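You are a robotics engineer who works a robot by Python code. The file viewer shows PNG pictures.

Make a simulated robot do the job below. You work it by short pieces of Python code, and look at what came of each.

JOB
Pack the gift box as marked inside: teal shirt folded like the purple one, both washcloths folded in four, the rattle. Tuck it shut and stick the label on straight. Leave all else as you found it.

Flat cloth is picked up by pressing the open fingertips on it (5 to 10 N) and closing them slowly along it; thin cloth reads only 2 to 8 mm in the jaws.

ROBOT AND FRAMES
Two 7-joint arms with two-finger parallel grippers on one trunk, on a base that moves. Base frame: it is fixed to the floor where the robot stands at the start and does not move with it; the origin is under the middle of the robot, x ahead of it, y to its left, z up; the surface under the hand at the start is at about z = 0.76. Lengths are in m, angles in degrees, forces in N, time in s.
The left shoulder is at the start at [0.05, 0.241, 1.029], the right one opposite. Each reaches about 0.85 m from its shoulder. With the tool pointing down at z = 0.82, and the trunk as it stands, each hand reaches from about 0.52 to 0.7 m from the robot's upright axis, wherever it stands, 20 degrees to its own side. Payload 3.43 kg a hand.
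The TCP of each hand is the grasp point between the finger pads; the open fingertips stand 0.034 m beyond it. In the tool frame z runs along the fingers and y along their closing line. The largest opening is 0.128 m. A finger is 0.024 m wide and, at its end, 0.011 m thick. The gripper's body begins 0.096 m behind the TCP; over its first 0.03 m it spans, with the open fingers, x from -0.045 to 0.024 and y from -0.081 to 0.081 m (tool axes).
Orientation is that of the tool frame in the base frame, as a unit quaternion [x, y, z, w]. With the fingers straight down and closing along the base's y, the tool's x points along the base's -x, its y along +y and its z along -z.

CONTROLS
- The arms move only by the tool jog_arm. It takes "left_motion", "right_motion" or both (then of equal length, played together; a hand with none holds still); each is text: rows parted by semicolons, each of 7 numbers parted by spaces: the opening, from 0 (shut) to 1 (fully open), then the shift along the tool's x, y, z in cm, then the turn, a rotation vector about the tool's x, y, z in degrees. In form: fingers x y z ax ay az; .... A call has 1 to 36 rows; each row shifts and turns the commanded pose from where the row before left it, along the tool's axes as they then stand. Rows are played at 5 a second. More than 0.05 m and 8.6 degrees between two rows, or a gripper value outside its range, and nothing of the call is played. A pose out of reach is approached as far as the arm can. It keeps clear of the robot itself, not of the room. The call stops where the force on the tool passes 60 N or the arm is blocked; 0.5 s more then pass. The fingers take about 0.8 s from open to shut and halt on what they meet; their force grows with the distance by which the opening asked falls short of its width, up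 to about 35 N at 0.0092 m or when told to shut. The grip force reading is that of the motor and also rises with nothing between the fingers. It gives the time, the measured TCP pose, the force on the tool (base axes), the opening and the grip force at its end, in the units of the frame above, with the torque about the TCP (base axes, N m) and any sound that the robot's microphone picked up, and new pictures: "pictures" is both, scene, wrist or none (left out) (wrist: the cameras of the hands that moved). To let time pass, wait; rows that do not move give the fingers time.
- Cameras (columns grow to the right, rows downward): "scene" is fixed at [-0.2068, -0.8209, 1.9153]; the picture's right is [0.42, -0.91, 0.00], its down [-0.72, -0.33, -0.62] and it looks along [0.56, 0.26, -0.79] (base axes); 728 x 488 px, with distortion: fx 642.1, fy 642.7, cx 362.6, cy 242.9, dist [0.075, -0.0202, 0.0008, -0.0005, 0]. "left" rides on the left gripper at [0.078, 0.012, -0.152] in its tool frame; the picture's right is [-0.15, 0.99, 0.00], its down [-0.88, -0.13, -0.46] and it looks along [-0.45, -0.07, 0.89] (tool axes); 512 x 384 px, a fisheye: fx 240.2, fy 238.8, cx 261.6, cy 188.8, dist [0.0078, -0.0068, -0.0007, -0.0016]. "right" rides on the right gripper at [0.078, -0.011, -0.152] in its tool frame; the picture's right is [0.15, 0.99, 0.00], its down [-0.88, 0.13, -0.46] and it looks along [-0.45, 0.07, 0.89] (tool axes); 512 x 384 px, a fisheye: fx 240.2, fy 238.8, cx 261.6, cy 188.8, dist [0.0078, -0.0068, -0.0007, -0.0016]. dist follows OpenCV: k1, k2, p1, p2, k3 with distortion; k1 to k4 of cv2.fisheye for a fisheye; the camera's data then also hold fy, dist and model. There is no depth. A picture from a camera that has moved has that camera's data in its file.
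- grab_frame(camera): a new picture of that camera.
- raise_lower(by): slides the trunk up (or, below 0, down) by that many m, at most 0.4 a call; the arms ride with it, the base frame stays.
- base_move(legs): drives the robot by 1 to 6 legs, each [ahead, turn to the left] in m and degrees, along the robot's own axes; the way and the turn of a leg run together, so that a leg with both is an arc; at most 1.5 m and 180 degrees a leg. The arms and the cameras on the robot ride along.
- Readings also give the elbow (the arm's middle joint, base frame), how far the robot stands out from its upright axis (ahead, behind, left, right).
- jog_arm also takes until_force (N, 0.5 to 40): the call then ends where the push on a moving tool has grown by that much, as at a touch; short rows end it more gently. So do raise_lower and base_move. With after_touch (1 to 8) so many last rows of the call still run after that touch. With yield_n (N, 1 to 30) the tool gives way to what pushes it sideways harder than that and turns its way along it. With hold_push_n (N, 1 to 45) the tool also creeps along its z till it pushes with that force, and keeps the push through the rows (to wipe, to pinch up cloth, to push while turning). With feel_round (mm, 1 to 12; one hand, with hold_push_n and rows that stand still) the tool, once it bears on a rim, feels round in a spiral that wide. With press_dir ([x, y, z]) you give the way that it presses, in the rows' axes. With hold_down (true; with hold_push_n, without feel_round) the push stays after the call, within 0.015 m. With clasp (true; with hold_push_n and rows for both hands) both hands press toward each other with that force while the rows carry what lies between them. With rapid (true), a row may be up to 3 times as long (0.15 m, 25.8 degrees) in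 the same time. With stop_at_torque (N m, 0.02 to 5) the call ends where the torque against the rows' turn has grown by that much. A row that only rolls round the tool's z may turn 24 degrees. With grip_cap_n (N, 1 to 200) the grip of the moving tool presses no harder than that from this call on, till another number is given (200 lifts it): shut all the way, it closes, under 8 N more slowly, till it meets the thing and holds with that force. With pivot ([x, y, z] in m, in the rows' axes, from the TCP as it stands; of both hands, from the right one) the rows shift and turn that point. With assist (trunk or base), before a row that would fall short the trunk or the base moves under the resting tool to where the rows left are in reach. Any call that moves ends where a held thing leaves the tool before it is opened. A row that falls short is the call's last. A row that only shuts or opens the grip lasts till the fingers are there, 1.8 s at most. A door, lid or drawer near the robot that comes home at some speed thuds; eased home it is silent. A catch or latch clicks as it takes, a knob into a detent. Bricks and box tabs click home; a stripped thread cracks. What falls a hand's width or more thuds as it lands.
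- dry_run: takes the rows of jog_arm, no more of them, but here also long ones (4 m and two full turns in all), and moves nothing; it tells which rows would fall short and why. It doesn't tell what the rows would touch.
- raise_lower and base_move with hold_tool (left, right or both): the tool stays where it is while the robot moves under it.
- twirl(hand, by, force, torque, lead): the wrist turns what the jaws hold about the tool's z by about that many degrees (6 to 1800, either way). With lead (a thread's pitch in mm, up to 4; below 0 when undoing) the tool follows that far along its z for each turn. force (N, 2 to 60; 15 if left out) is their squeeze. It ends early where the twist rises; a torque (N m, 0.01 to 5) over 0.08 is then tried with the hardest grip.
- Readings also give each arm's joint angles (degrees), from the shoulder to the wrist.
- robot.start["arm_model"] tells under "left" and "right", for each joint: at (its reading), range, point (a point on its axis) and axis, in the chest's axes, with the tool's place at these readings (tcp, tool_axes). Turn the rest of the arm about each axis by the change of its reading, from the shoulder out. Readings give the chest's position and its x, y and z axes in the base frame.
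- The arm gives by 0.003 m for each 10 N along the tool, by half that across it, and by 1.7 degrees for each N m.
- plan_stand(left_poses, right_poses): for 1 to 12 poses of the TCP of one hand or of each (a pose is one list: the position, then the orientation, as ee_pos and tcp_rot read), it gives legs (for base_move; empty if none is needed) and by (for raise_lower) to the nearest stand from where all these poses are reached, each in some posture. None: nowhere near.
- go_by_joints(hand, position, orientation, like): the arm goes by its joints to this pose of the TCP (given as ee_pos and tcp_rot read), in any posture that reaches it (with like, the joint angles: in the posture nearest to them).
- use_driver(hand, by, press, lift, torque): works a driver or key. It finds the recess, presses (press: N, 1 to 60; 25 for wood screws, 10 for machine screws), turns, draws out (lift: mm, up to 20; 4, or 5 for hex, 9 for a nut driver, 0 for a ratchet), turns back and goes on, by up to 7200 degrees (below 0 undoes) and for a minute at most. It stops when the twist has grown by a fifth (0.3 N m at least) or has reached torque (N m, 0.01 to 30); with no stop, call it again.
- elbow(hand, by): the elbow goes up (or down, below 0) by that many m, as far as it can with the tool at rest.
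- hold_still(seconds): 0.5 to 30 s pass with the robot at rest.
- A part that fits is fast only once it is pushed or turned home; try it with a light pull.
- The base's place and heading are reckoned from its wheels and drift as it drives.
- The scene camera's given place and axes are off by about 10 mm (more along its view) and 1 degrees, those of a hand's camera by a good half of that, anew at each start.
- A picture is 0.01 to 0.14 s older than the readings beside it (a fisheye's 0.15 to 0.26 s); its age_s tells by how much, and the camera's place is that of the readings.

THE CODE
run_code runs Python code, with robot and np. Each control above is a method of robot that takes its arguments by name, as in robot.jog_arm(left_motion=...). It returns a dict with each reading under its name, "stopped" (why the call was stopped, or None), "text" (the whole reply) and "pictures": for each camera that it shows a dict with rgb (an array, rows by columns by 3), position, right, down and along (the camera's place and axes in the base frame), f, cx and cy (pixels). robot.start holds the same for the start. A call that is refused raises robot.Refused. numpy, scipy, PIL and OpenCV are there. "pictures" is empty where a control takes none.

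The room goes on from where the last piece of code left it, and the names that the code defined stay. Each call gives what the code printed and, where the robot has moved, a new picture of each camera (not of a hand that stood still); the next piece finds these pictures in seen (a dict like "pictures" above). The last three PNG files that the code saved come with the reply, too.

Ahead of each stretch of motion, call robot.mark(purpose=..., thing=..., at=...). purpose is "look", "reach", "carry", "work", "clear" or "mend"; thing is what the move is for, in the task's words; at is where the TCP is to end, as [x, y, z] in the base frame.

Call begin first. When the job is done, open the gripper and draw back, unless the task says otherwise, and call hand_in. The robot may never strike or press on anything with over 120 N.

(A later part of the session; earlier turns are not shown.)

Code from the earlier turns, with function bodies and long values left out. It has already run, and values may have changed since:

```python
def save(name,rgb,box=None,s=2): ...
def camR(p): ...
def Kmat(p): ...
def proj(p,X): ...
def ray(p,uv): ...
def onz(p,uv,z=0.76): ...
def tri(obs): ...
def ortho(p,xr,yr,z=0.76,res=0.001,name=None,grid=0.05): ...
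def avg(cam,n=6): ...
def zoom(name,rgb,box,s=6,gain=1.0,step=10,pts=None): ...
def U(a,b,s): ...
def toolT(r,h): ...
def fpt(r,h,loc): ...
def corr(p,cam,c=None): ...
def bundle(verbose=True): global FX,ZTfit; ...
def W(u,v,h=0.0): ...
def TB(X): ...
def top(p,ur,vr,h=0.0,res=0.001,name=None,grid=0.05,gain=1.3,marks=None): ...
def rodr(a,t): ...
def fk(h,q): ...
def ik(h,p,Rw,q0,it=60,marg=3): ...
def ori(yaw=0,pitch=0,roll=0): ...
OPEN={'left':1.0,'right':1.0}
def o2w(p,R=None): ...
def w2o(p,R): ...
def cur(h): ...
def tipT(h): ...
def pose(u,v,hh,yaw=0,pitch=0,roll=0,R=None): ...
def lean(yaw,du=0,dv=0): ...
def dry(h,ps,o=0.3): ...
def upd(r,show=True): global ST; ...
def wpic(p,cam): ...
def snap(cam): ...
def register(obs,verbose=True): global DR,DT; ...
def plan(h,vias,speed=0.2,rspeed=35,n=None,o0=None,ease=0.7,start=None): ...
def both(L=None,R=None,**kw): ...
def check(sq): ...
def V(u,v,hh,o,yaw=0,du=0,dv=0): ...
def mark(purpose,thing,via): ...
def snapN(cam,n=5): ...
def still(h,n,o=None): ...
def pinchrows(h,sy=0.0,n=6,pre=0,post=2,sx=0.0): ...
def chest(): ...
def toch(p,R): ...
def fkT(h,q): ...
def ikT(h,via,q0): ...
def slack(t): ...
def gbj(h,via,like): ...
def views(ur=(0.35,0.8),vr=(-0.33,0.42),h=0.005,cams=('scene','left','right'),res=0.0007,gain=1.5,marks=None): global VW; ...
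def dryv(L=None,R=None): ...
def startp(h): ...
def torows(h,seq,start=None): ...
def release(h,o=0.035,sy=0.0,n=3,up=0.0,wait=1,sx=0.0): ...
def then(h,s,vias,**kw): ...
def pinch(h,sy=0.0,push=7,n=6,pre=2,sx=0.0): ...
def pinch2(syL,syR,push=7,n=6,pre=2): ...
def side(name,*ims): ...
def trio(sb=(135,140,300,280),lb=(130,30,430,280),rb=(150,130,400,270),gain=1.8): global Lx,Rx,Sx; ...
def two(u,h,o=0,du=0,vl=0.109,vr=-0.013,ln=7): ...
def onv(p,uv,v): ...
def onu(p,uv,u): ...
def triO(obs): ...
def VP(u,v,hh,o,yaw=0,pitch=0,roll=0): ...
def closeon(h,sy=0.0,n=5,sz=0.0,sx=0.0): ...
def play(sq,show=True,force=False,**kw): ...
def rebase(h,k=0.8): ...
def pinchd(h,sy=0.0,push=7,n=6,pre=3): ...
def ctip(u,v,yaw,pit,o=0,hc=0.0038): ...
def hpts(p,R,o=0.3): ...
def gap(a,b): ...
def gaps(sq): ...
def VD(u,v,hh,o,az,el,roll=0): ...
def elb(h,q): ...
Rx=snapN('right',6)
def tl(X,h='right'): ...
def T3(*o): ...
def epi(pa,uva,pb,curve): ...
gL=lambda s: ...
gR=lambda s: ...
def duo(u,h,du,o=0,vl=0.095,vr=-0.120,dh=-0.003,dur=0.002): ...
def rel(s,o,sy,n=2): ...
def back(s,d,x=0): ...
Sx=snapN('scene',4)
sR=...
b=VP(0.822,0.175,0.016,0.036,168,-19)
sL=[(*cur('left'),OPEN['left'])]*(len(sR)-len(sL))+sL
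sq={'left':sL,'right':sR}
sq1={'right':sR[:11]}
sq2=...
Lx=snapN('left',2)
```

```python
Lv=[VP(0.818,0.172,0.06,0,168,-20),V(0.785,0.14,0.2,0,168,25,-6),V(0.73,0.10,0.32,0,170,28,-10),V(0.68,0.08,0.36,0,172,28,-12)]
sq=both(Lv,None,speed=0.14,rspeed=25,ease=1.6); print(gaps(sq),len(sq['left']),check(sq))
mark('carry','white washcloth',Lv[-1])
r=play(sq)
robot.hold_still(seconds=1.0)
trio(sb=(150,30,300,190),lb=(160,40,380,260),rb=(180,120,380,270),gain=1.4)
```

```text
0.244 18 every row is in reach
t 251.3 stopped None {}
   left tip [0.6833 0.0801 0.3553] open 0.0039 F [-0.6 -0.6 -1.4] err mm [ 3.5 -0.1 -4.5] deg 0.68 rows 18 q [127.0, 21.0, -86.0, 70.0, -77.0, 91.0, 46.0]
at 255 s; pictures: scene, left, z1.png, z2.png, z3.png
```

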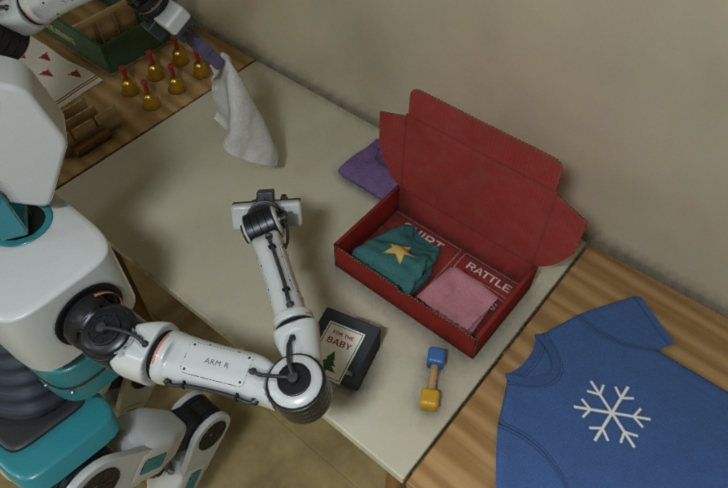

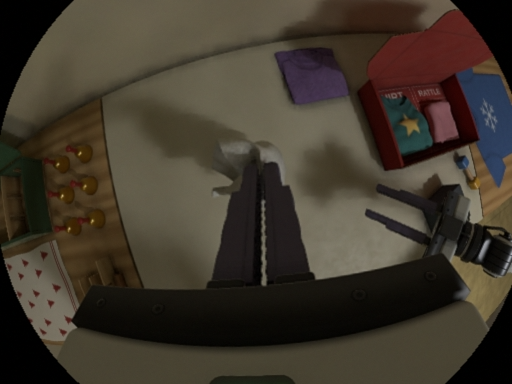

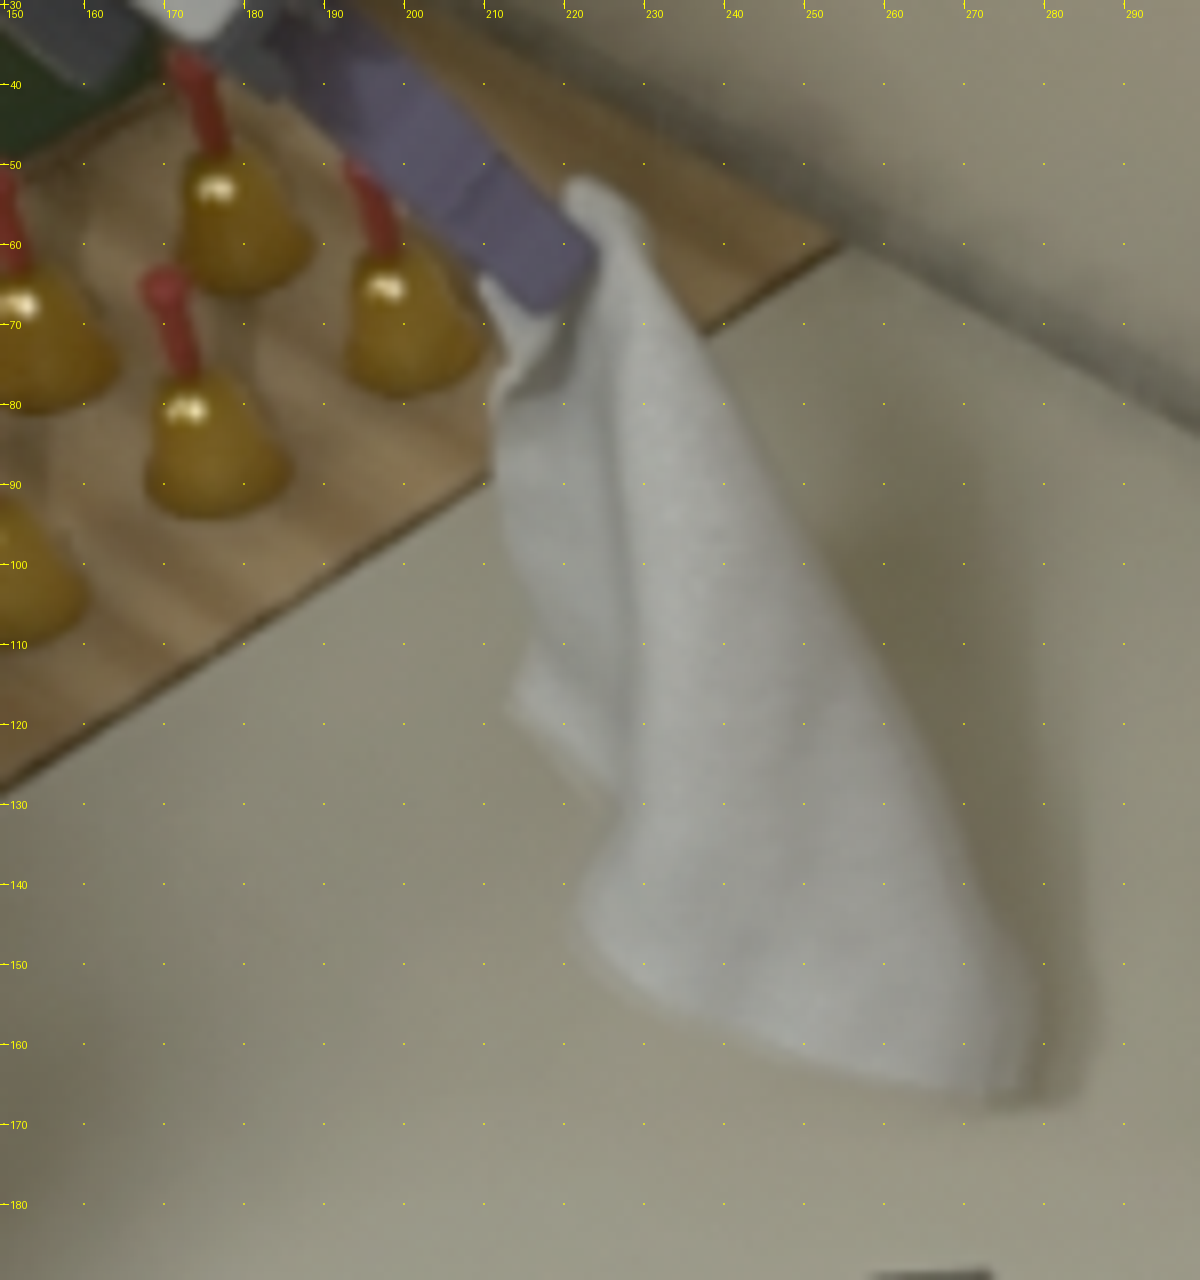

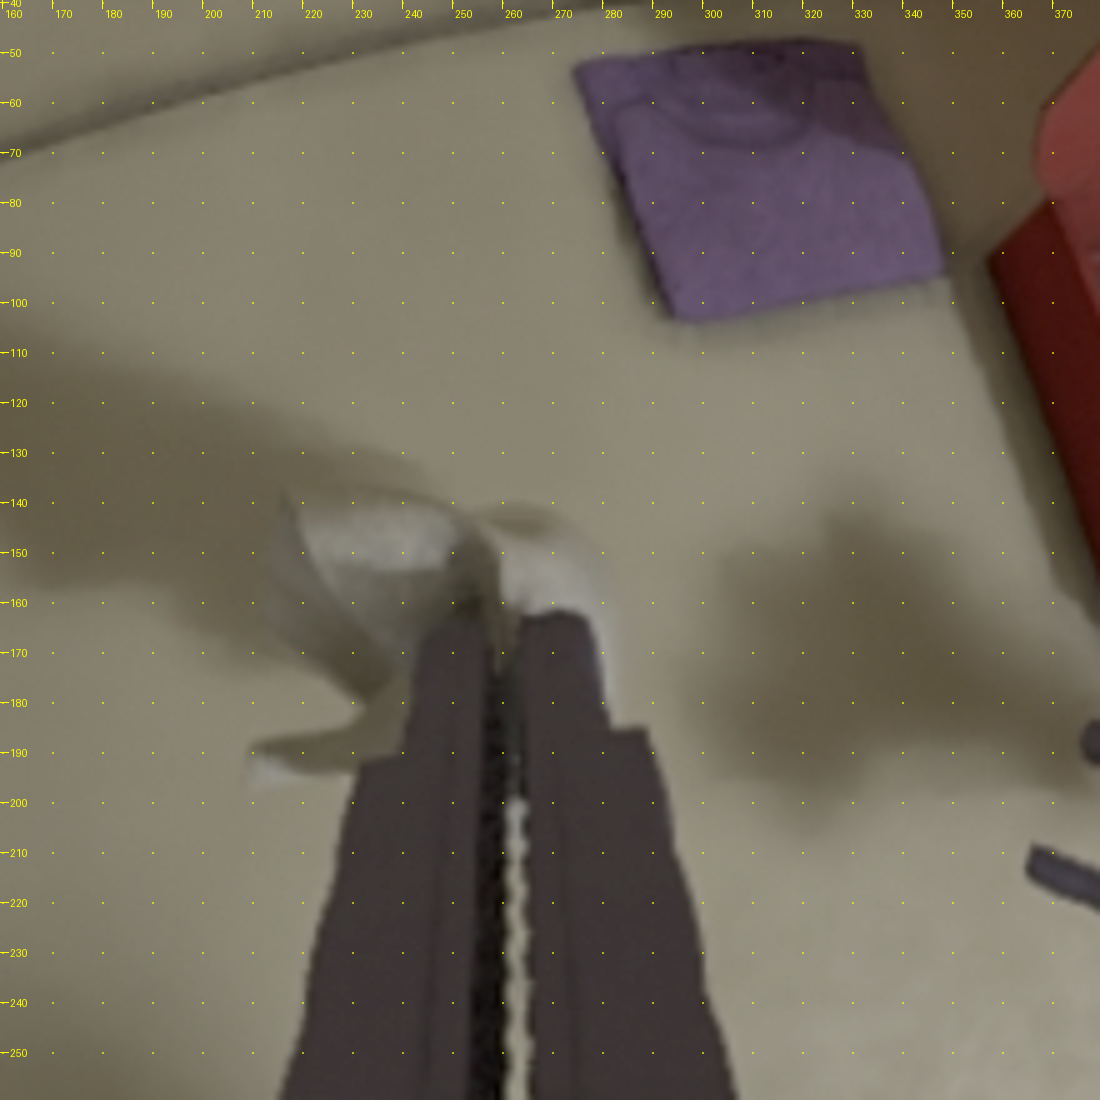

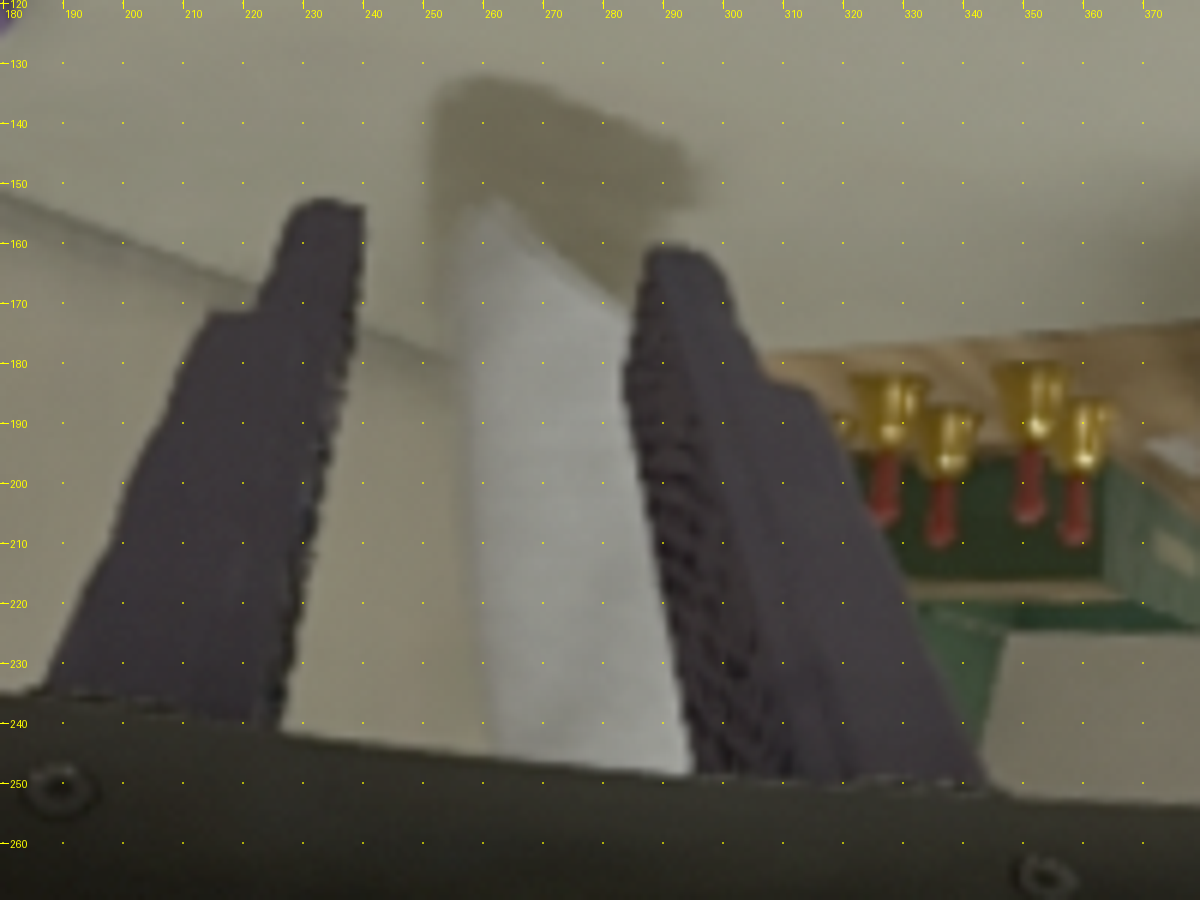

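```python
robot.hold_still(seconds=1.0)
trio(sb=(195,45,295,175),lb=(195,125,295,210),rb=None,gain=1.2)
```

```text
at 259 s; pictures: scene, z1.png, z2.png
```

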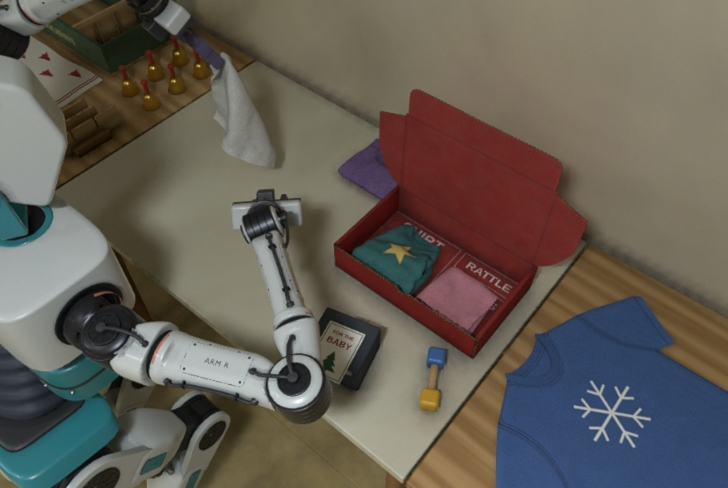

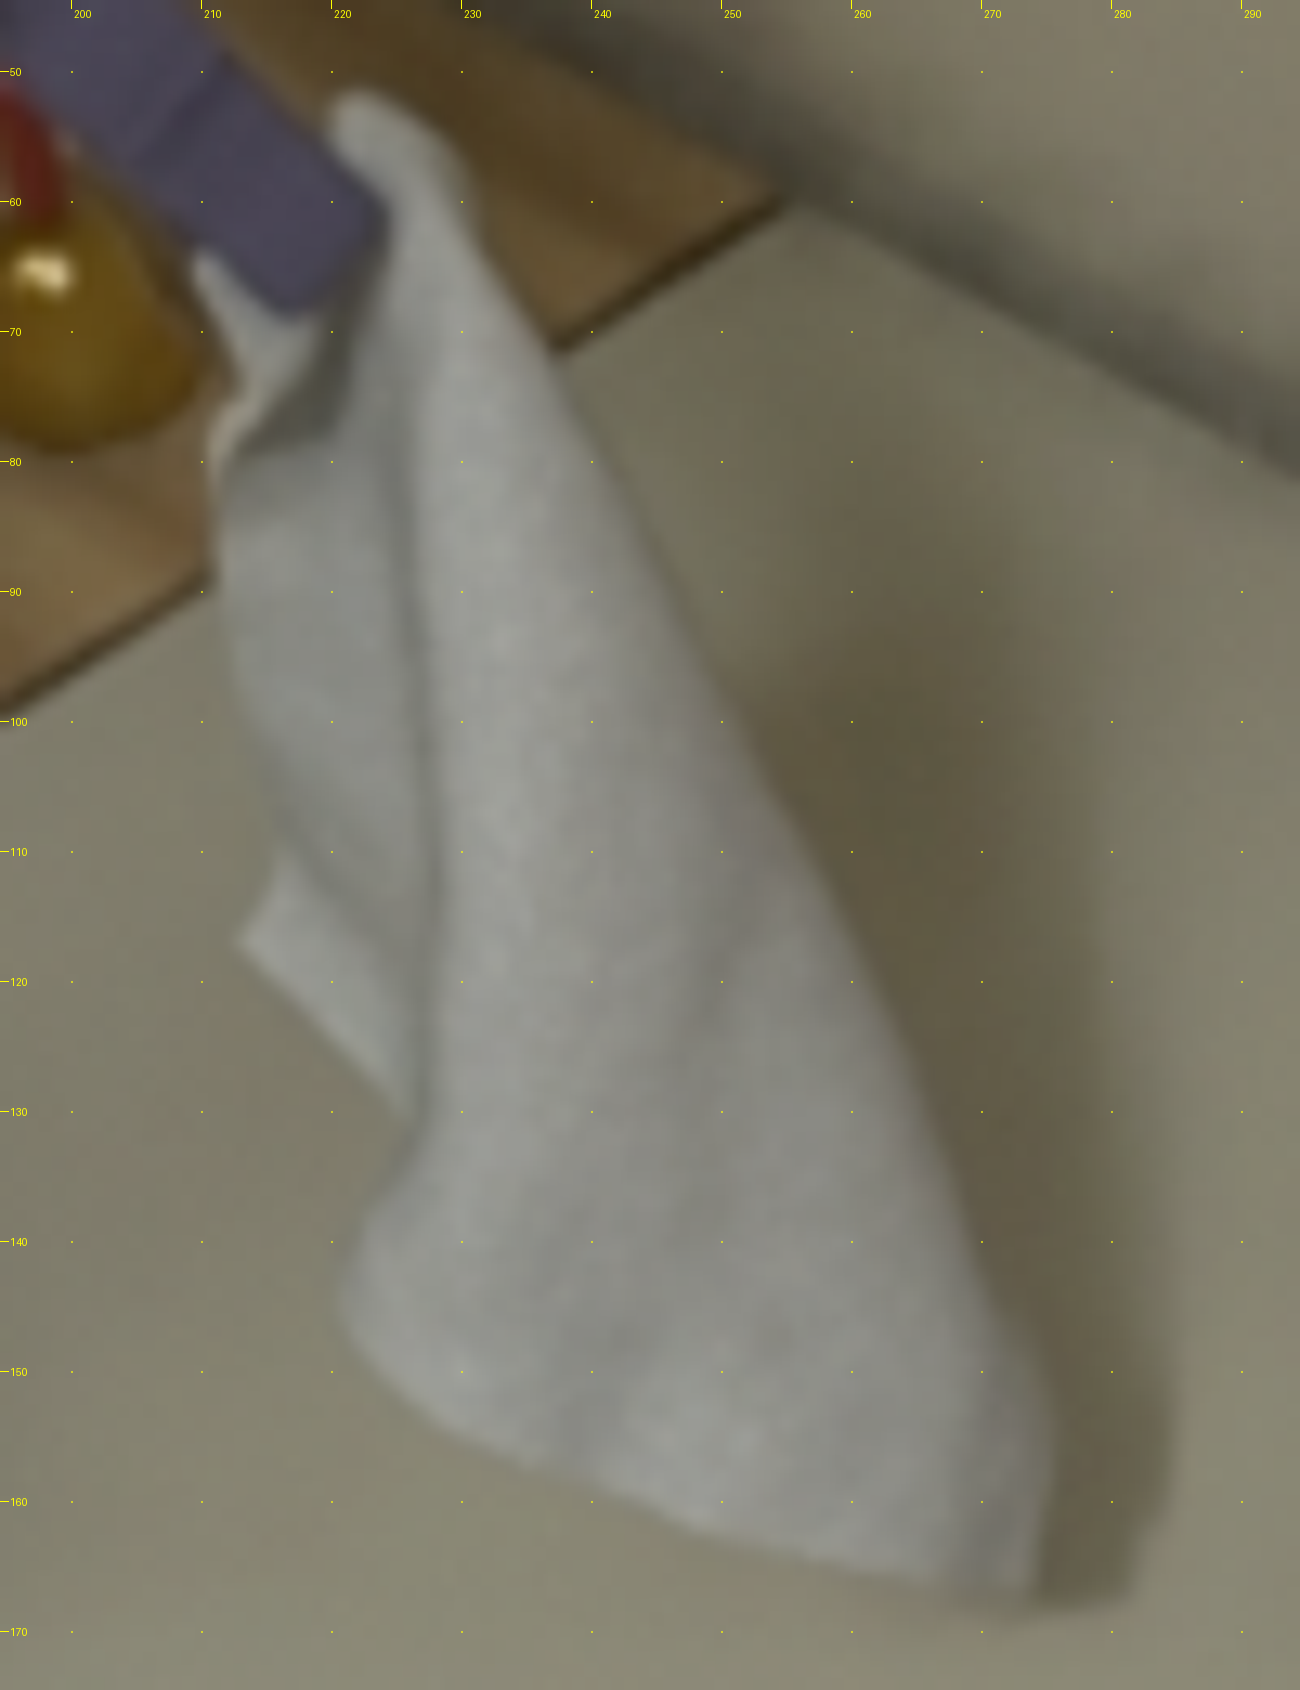

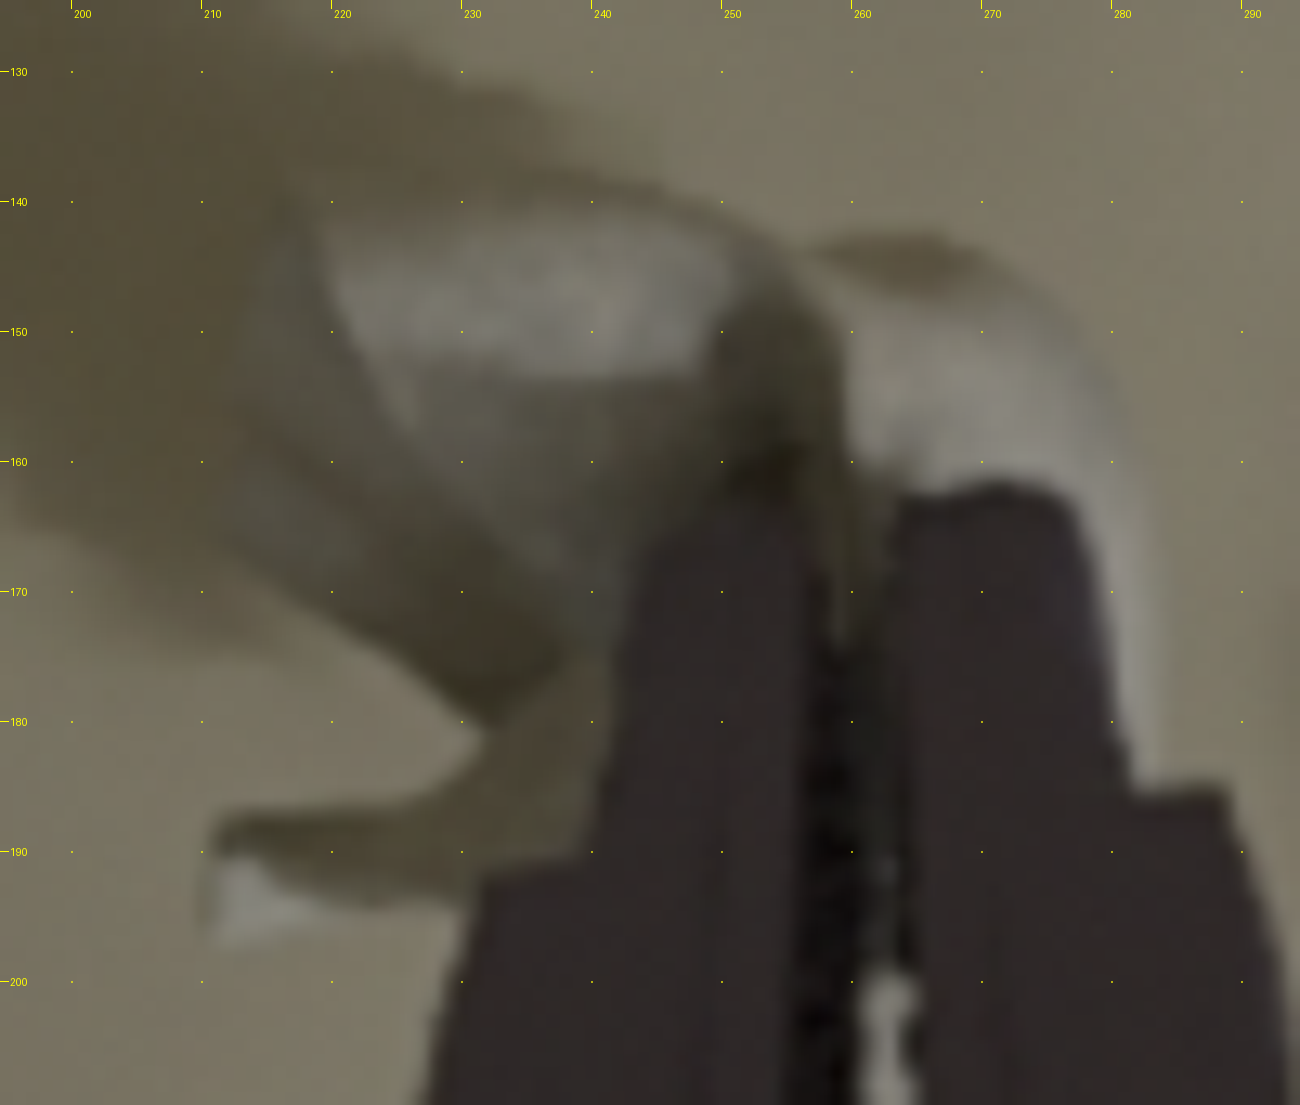

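```python
Cw=T3((Sx,(212.7,117)),(Lx,(210.5,197)))
T3((Sx,(216.5,110)),(Lx,(211,189)))
for uv in((219,123),(225,129.5)): epi(Sx,uv,Lx,[(210.5,197),(220,194.5),(231,194.5),(245,195)])
for uv in((213,97),(211,85)): epi(Sx,uv,Lx,[(211,188),(225,186),(232,180),(240,173)])
print(TB(Lx['position']))
```

```text
[0.6886 0.1512 0.1687] [0.9 1.2]
[0.6989 0.1446 0.1864] [1.  1.4]
(219, 123) [218.5 194.9] [0.6904 0.1381 0.1565] [0. 0.]
(225, 129.5) [238.  194.8] [0.6813 0.1074 0.1603] [0. 0.]
(213, 97) [211. 188.] [0.6957 0.1395 0.2285] [1.6 2.6]
(211, 85) [211. 188.] [0.6933 0.1343 0.2652] [1.2 2.2]
[[0.67121648 0.09658651 0.546941  ]]
at 259 s; pictures: none, as the robot has not moved
```

```python
Lv=[V(0.688,0.10,0.353,0,228,26,-10),V(0.69,0.12,0.35,0,283,24,-8)]
Rv=[VD(0.575,0.045,0.185,0.034,30,33,180)]
sq=both(Lv,Rv,speed=0.1,rspeed=34,ease=1.8); print(gaps(sq),len(sq['left']),check(sq))
mark('reach','white washcloth, second corner',Rv[-1])
r=play(sq)
robot.hold_still(seconds=1.5)
trio(sb=(160,35,290,185),lb=(180,80,340,240),rb=(200,110,340,260),gain=1.3)
```

```text
0.184 20 every row is in reach
t 263.5 stopped None {}
   left tip [0.6905 0.1209 0.3489] open 0.0036 F [ 0.6  0.6 -0.8] err mm [ 0.4  0.9 -1.1] deg 0.15 rows 20 q [130.0, 22.0, -93.0, 66.0, -72.0, 93.0, 150.0]
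   right tip [0.5751 0.0451 0.184 ] open 0.0341 F [ 0.5  0.  -0.1] err mm [ 0.1  0.1 -1. ] deg 0.36 rows 20 q [106.0, 30.0, -89.0, 135.0, 50.0, -75.0, 84.0]
at 267 s; pictures: scene, right, left, z1.png, z2.png, z3.png
```

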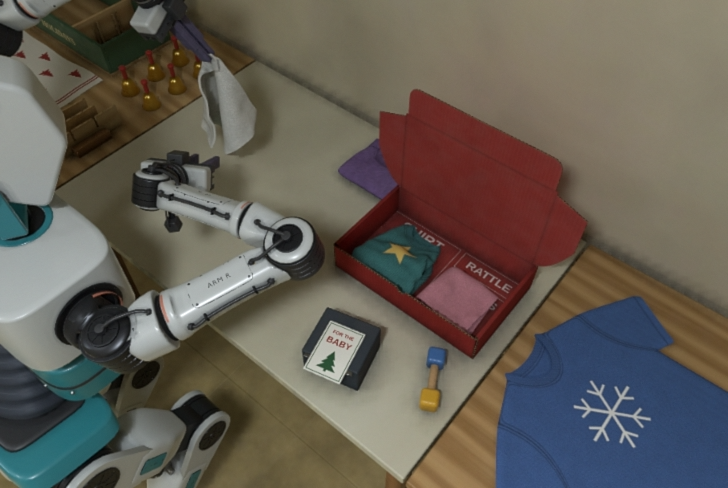

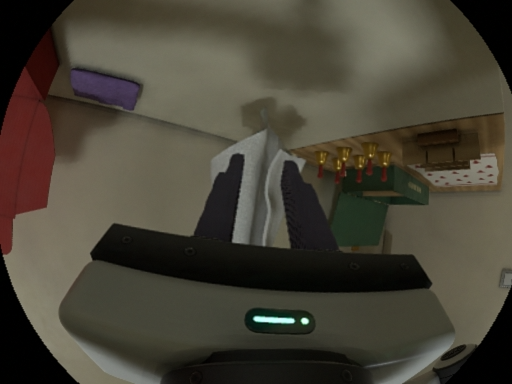

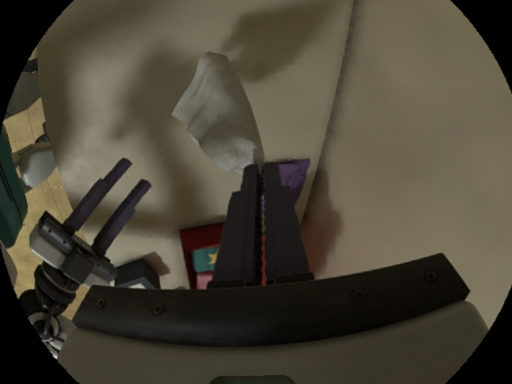

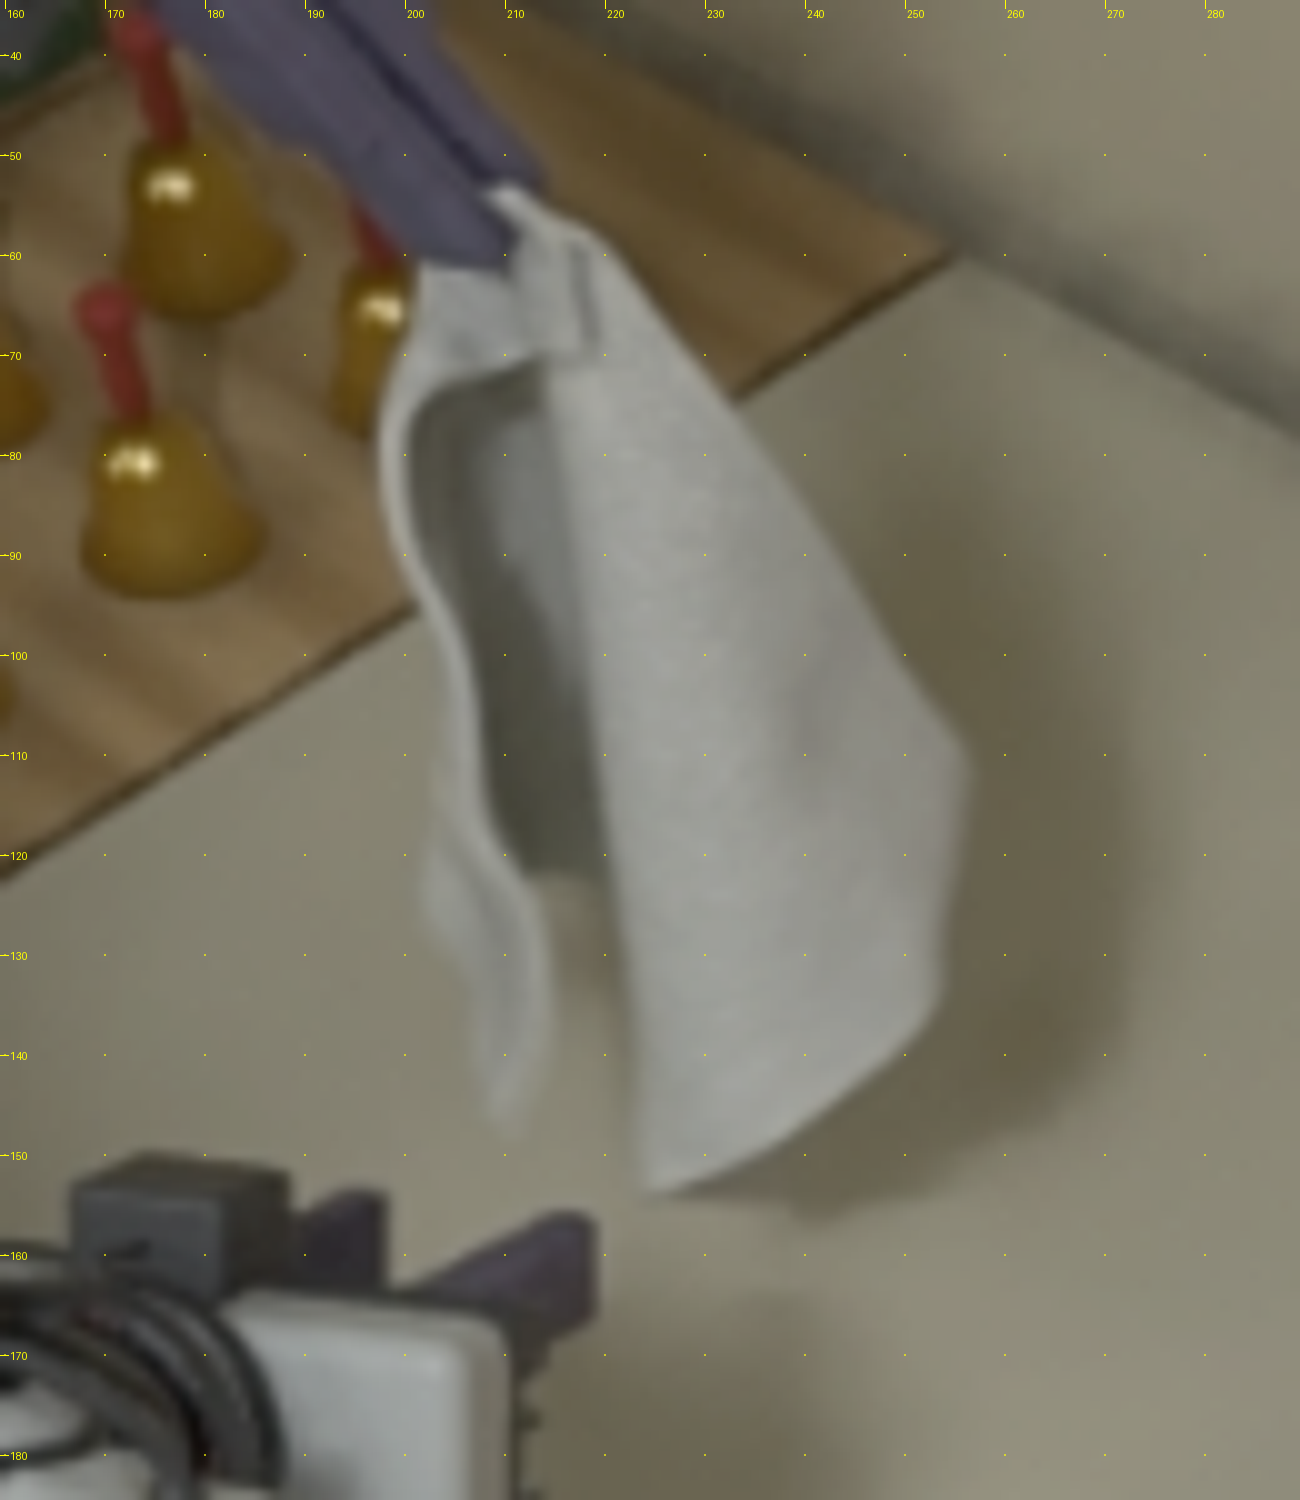

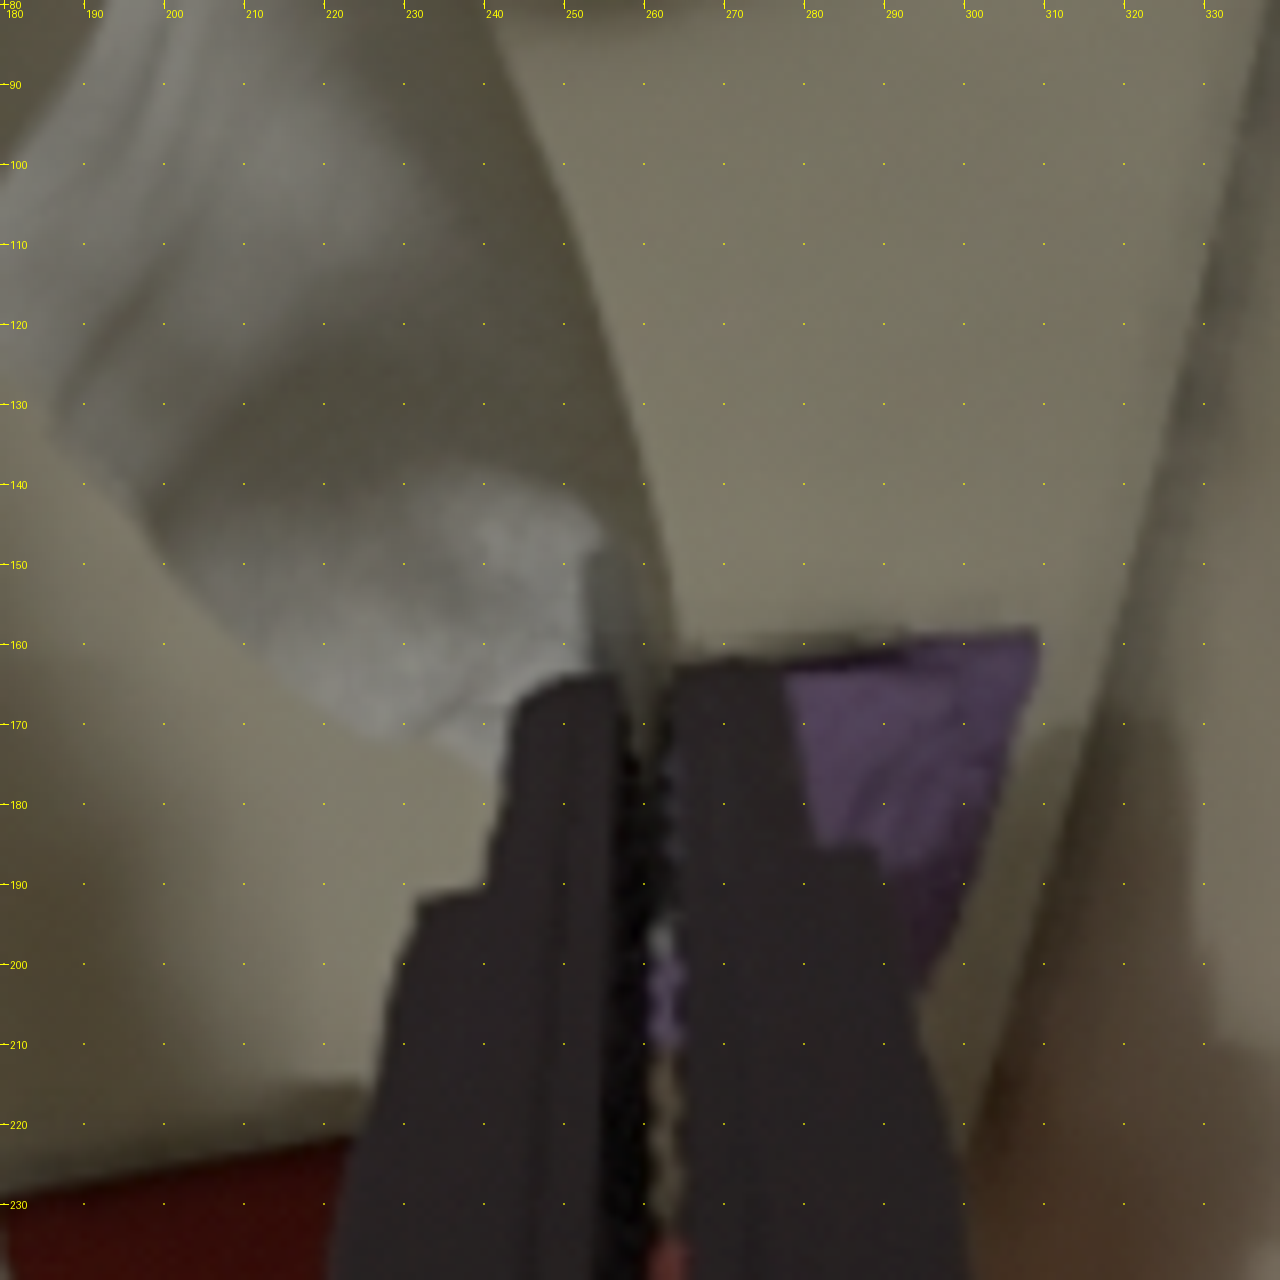

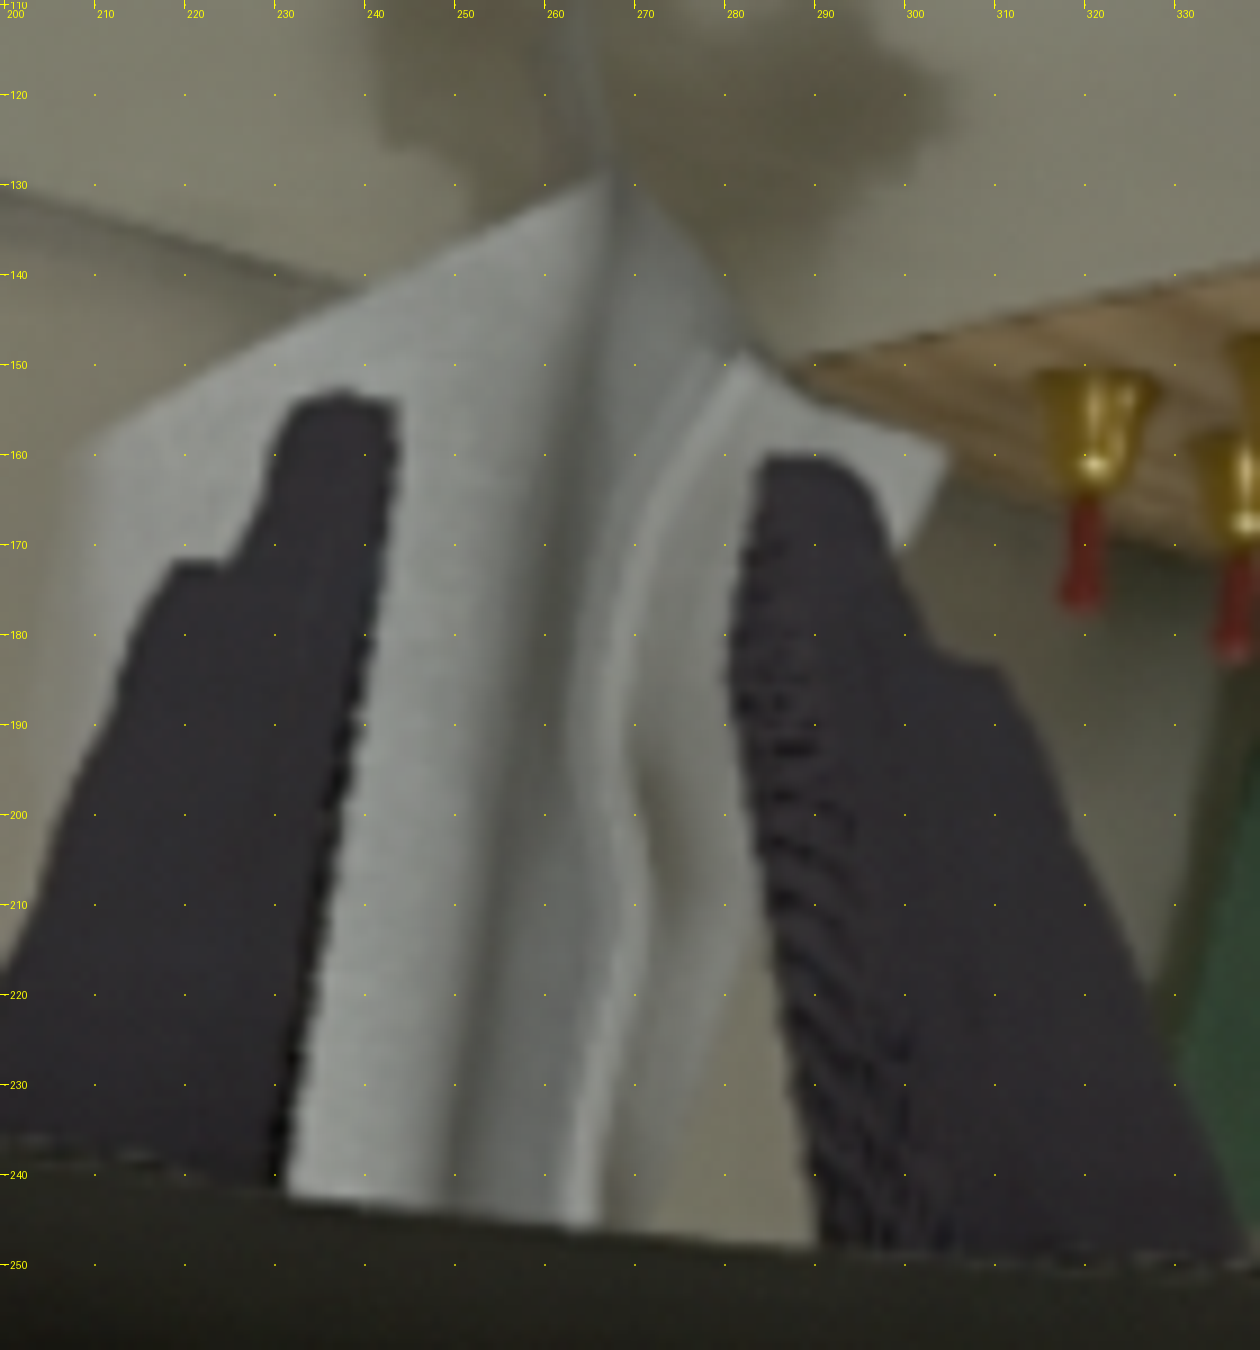

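```python
zoom('z2.png',Lx['rgb'],(160,40,280,180),9,1.3)
Cw=T3((Sx,(210,148.5)),(Rx,(281,149)))
T3((Sx,(210,148.5)),(Rx,(281,149)),(Lx,(172,114)))
T3((Rx,(281,149)),(Lx,(172,114)))
print('other'); T3((Sx,(224,154)),(Rx,(267,128)))
T3((Sx,(202,126)),(Rx,(304,160)))
edgeL=[(172,114),(180,122),(186,125),(186,134),(198,144),(210,160),(224,171)]
print('edge'); 
for uv in((272,165),(267,185),(269,205),(265,235)): epi(Rx,uv,Lx,edgeL)
lowL=[(172,114),(178,103),(188,88),(195,72),(200,57)]
for uv in((290,154),(298,157),(304,160)): epi(Rx,uv,Lx,lowL)
```

```text
[0.628  0.1025 0.1418] [0.6 1.1]
[0.6354 0.1088 0.137 ] [1.9 1.6 1.7]
[0.6381 0.1089 0.1376] [0.1 0.1]
other
[0.6556 0.0954 0.1093] [0.2 0.3]
[0.6762 0.1874 0.1289] [0.3 0.5]
edge
(272, 165) [179.2 121.2] [0.6467 0.1039 0.159 ] [0.1 0.1]
(267, 185) [186. 126.] [0.6534 0.105  0.1844] [0.1 0.1]
(269, 205) [186.  129.8] [0.6501 0.1095 0.2096] [0. 0.]
(265, 235) [193.4 140.2] [0.6533 0.1117 0.2484] [0. 0.]
(290, 154) [186.5  90.3] [0.6607 0.1432 0.1322] [0. 0.]
(298, 157) [194.8  72.4] [0.6729 0.1699 0.1284] [0.1 0.1]
(304, 160) [198.9  60.3] [0.6782 0.1883 0.128 ] [0. 0.]
at 267 s; pictures: z2.png
```

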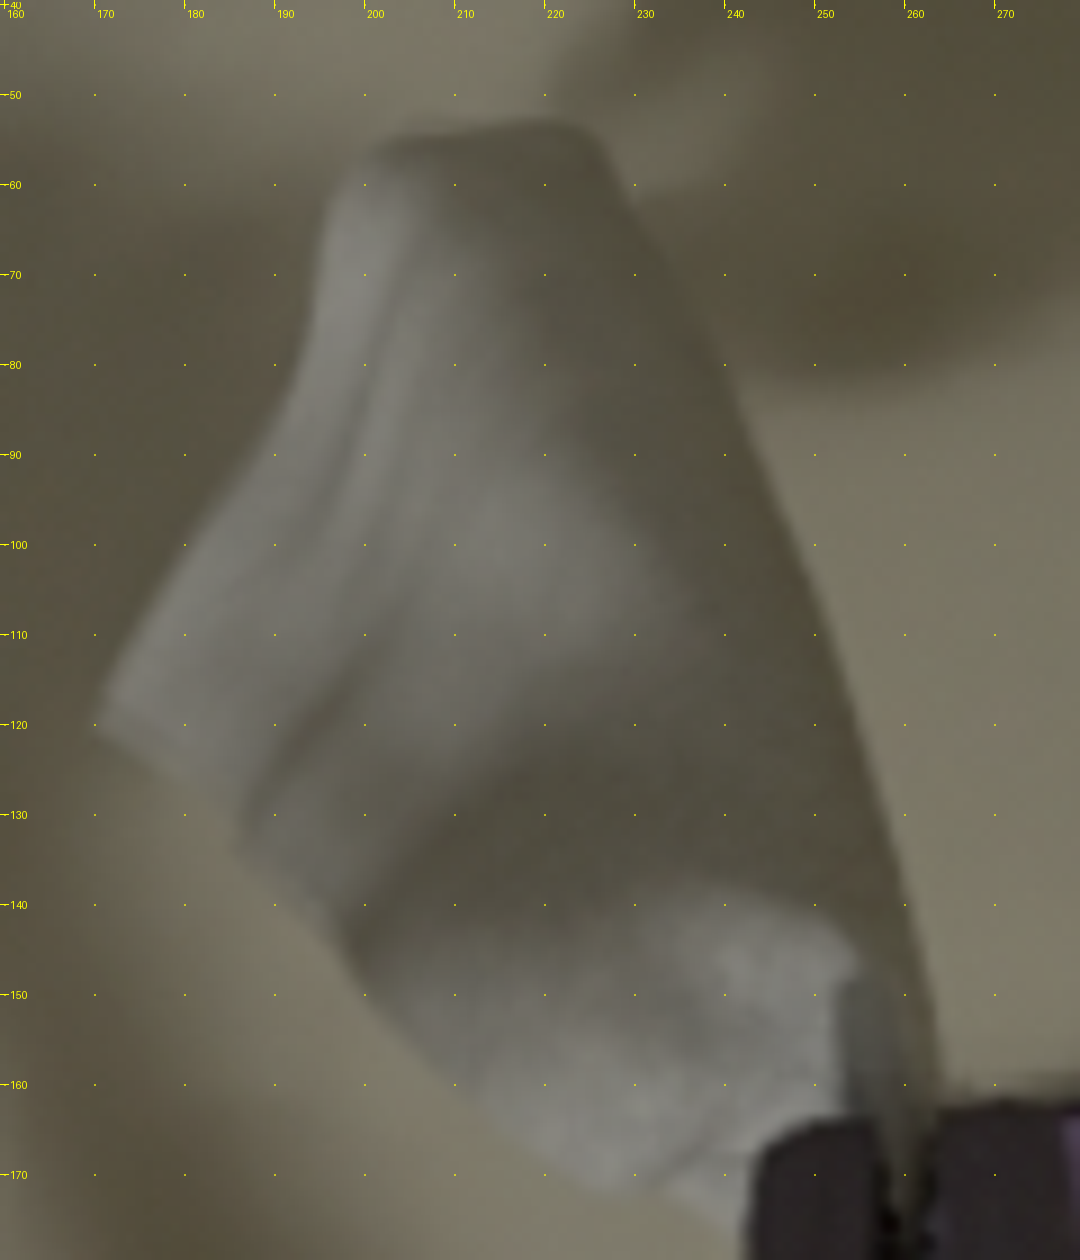

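```python
Rv=[VD(0.612,0.081,0.162,0.031,42,20,180),VD(0.6485,0.117,0.147,0.031,46,16,180)]
sq=both(None,Rv,speed=0.08,rspeed=22); print(gaps(sq),len(sq['right']),check(sq))
mark('reach','white washcloth, second corner',Rv[-1])
r=play(sq)
trio(sb=(170,100,260,180),lb=(140,70,240,170),rb=(210,120,320,250),gain=1.3)
```

```text
0.178 9 every row is in reach
t 271.1 stopped None {}
   right tip [0.6505 0.1166 0.1455] open 0.0309 F [-0.2 -0.1  0.4] err mm [ 2.  -0.3 -1.4] deg 0.21 rows 9 q [87.0, 31.0, -96.0, 120.0, 12.0, -44.0, 80.0]
at 272 s; pictures: scene, right, z1.png, z2.png, z3.png
```

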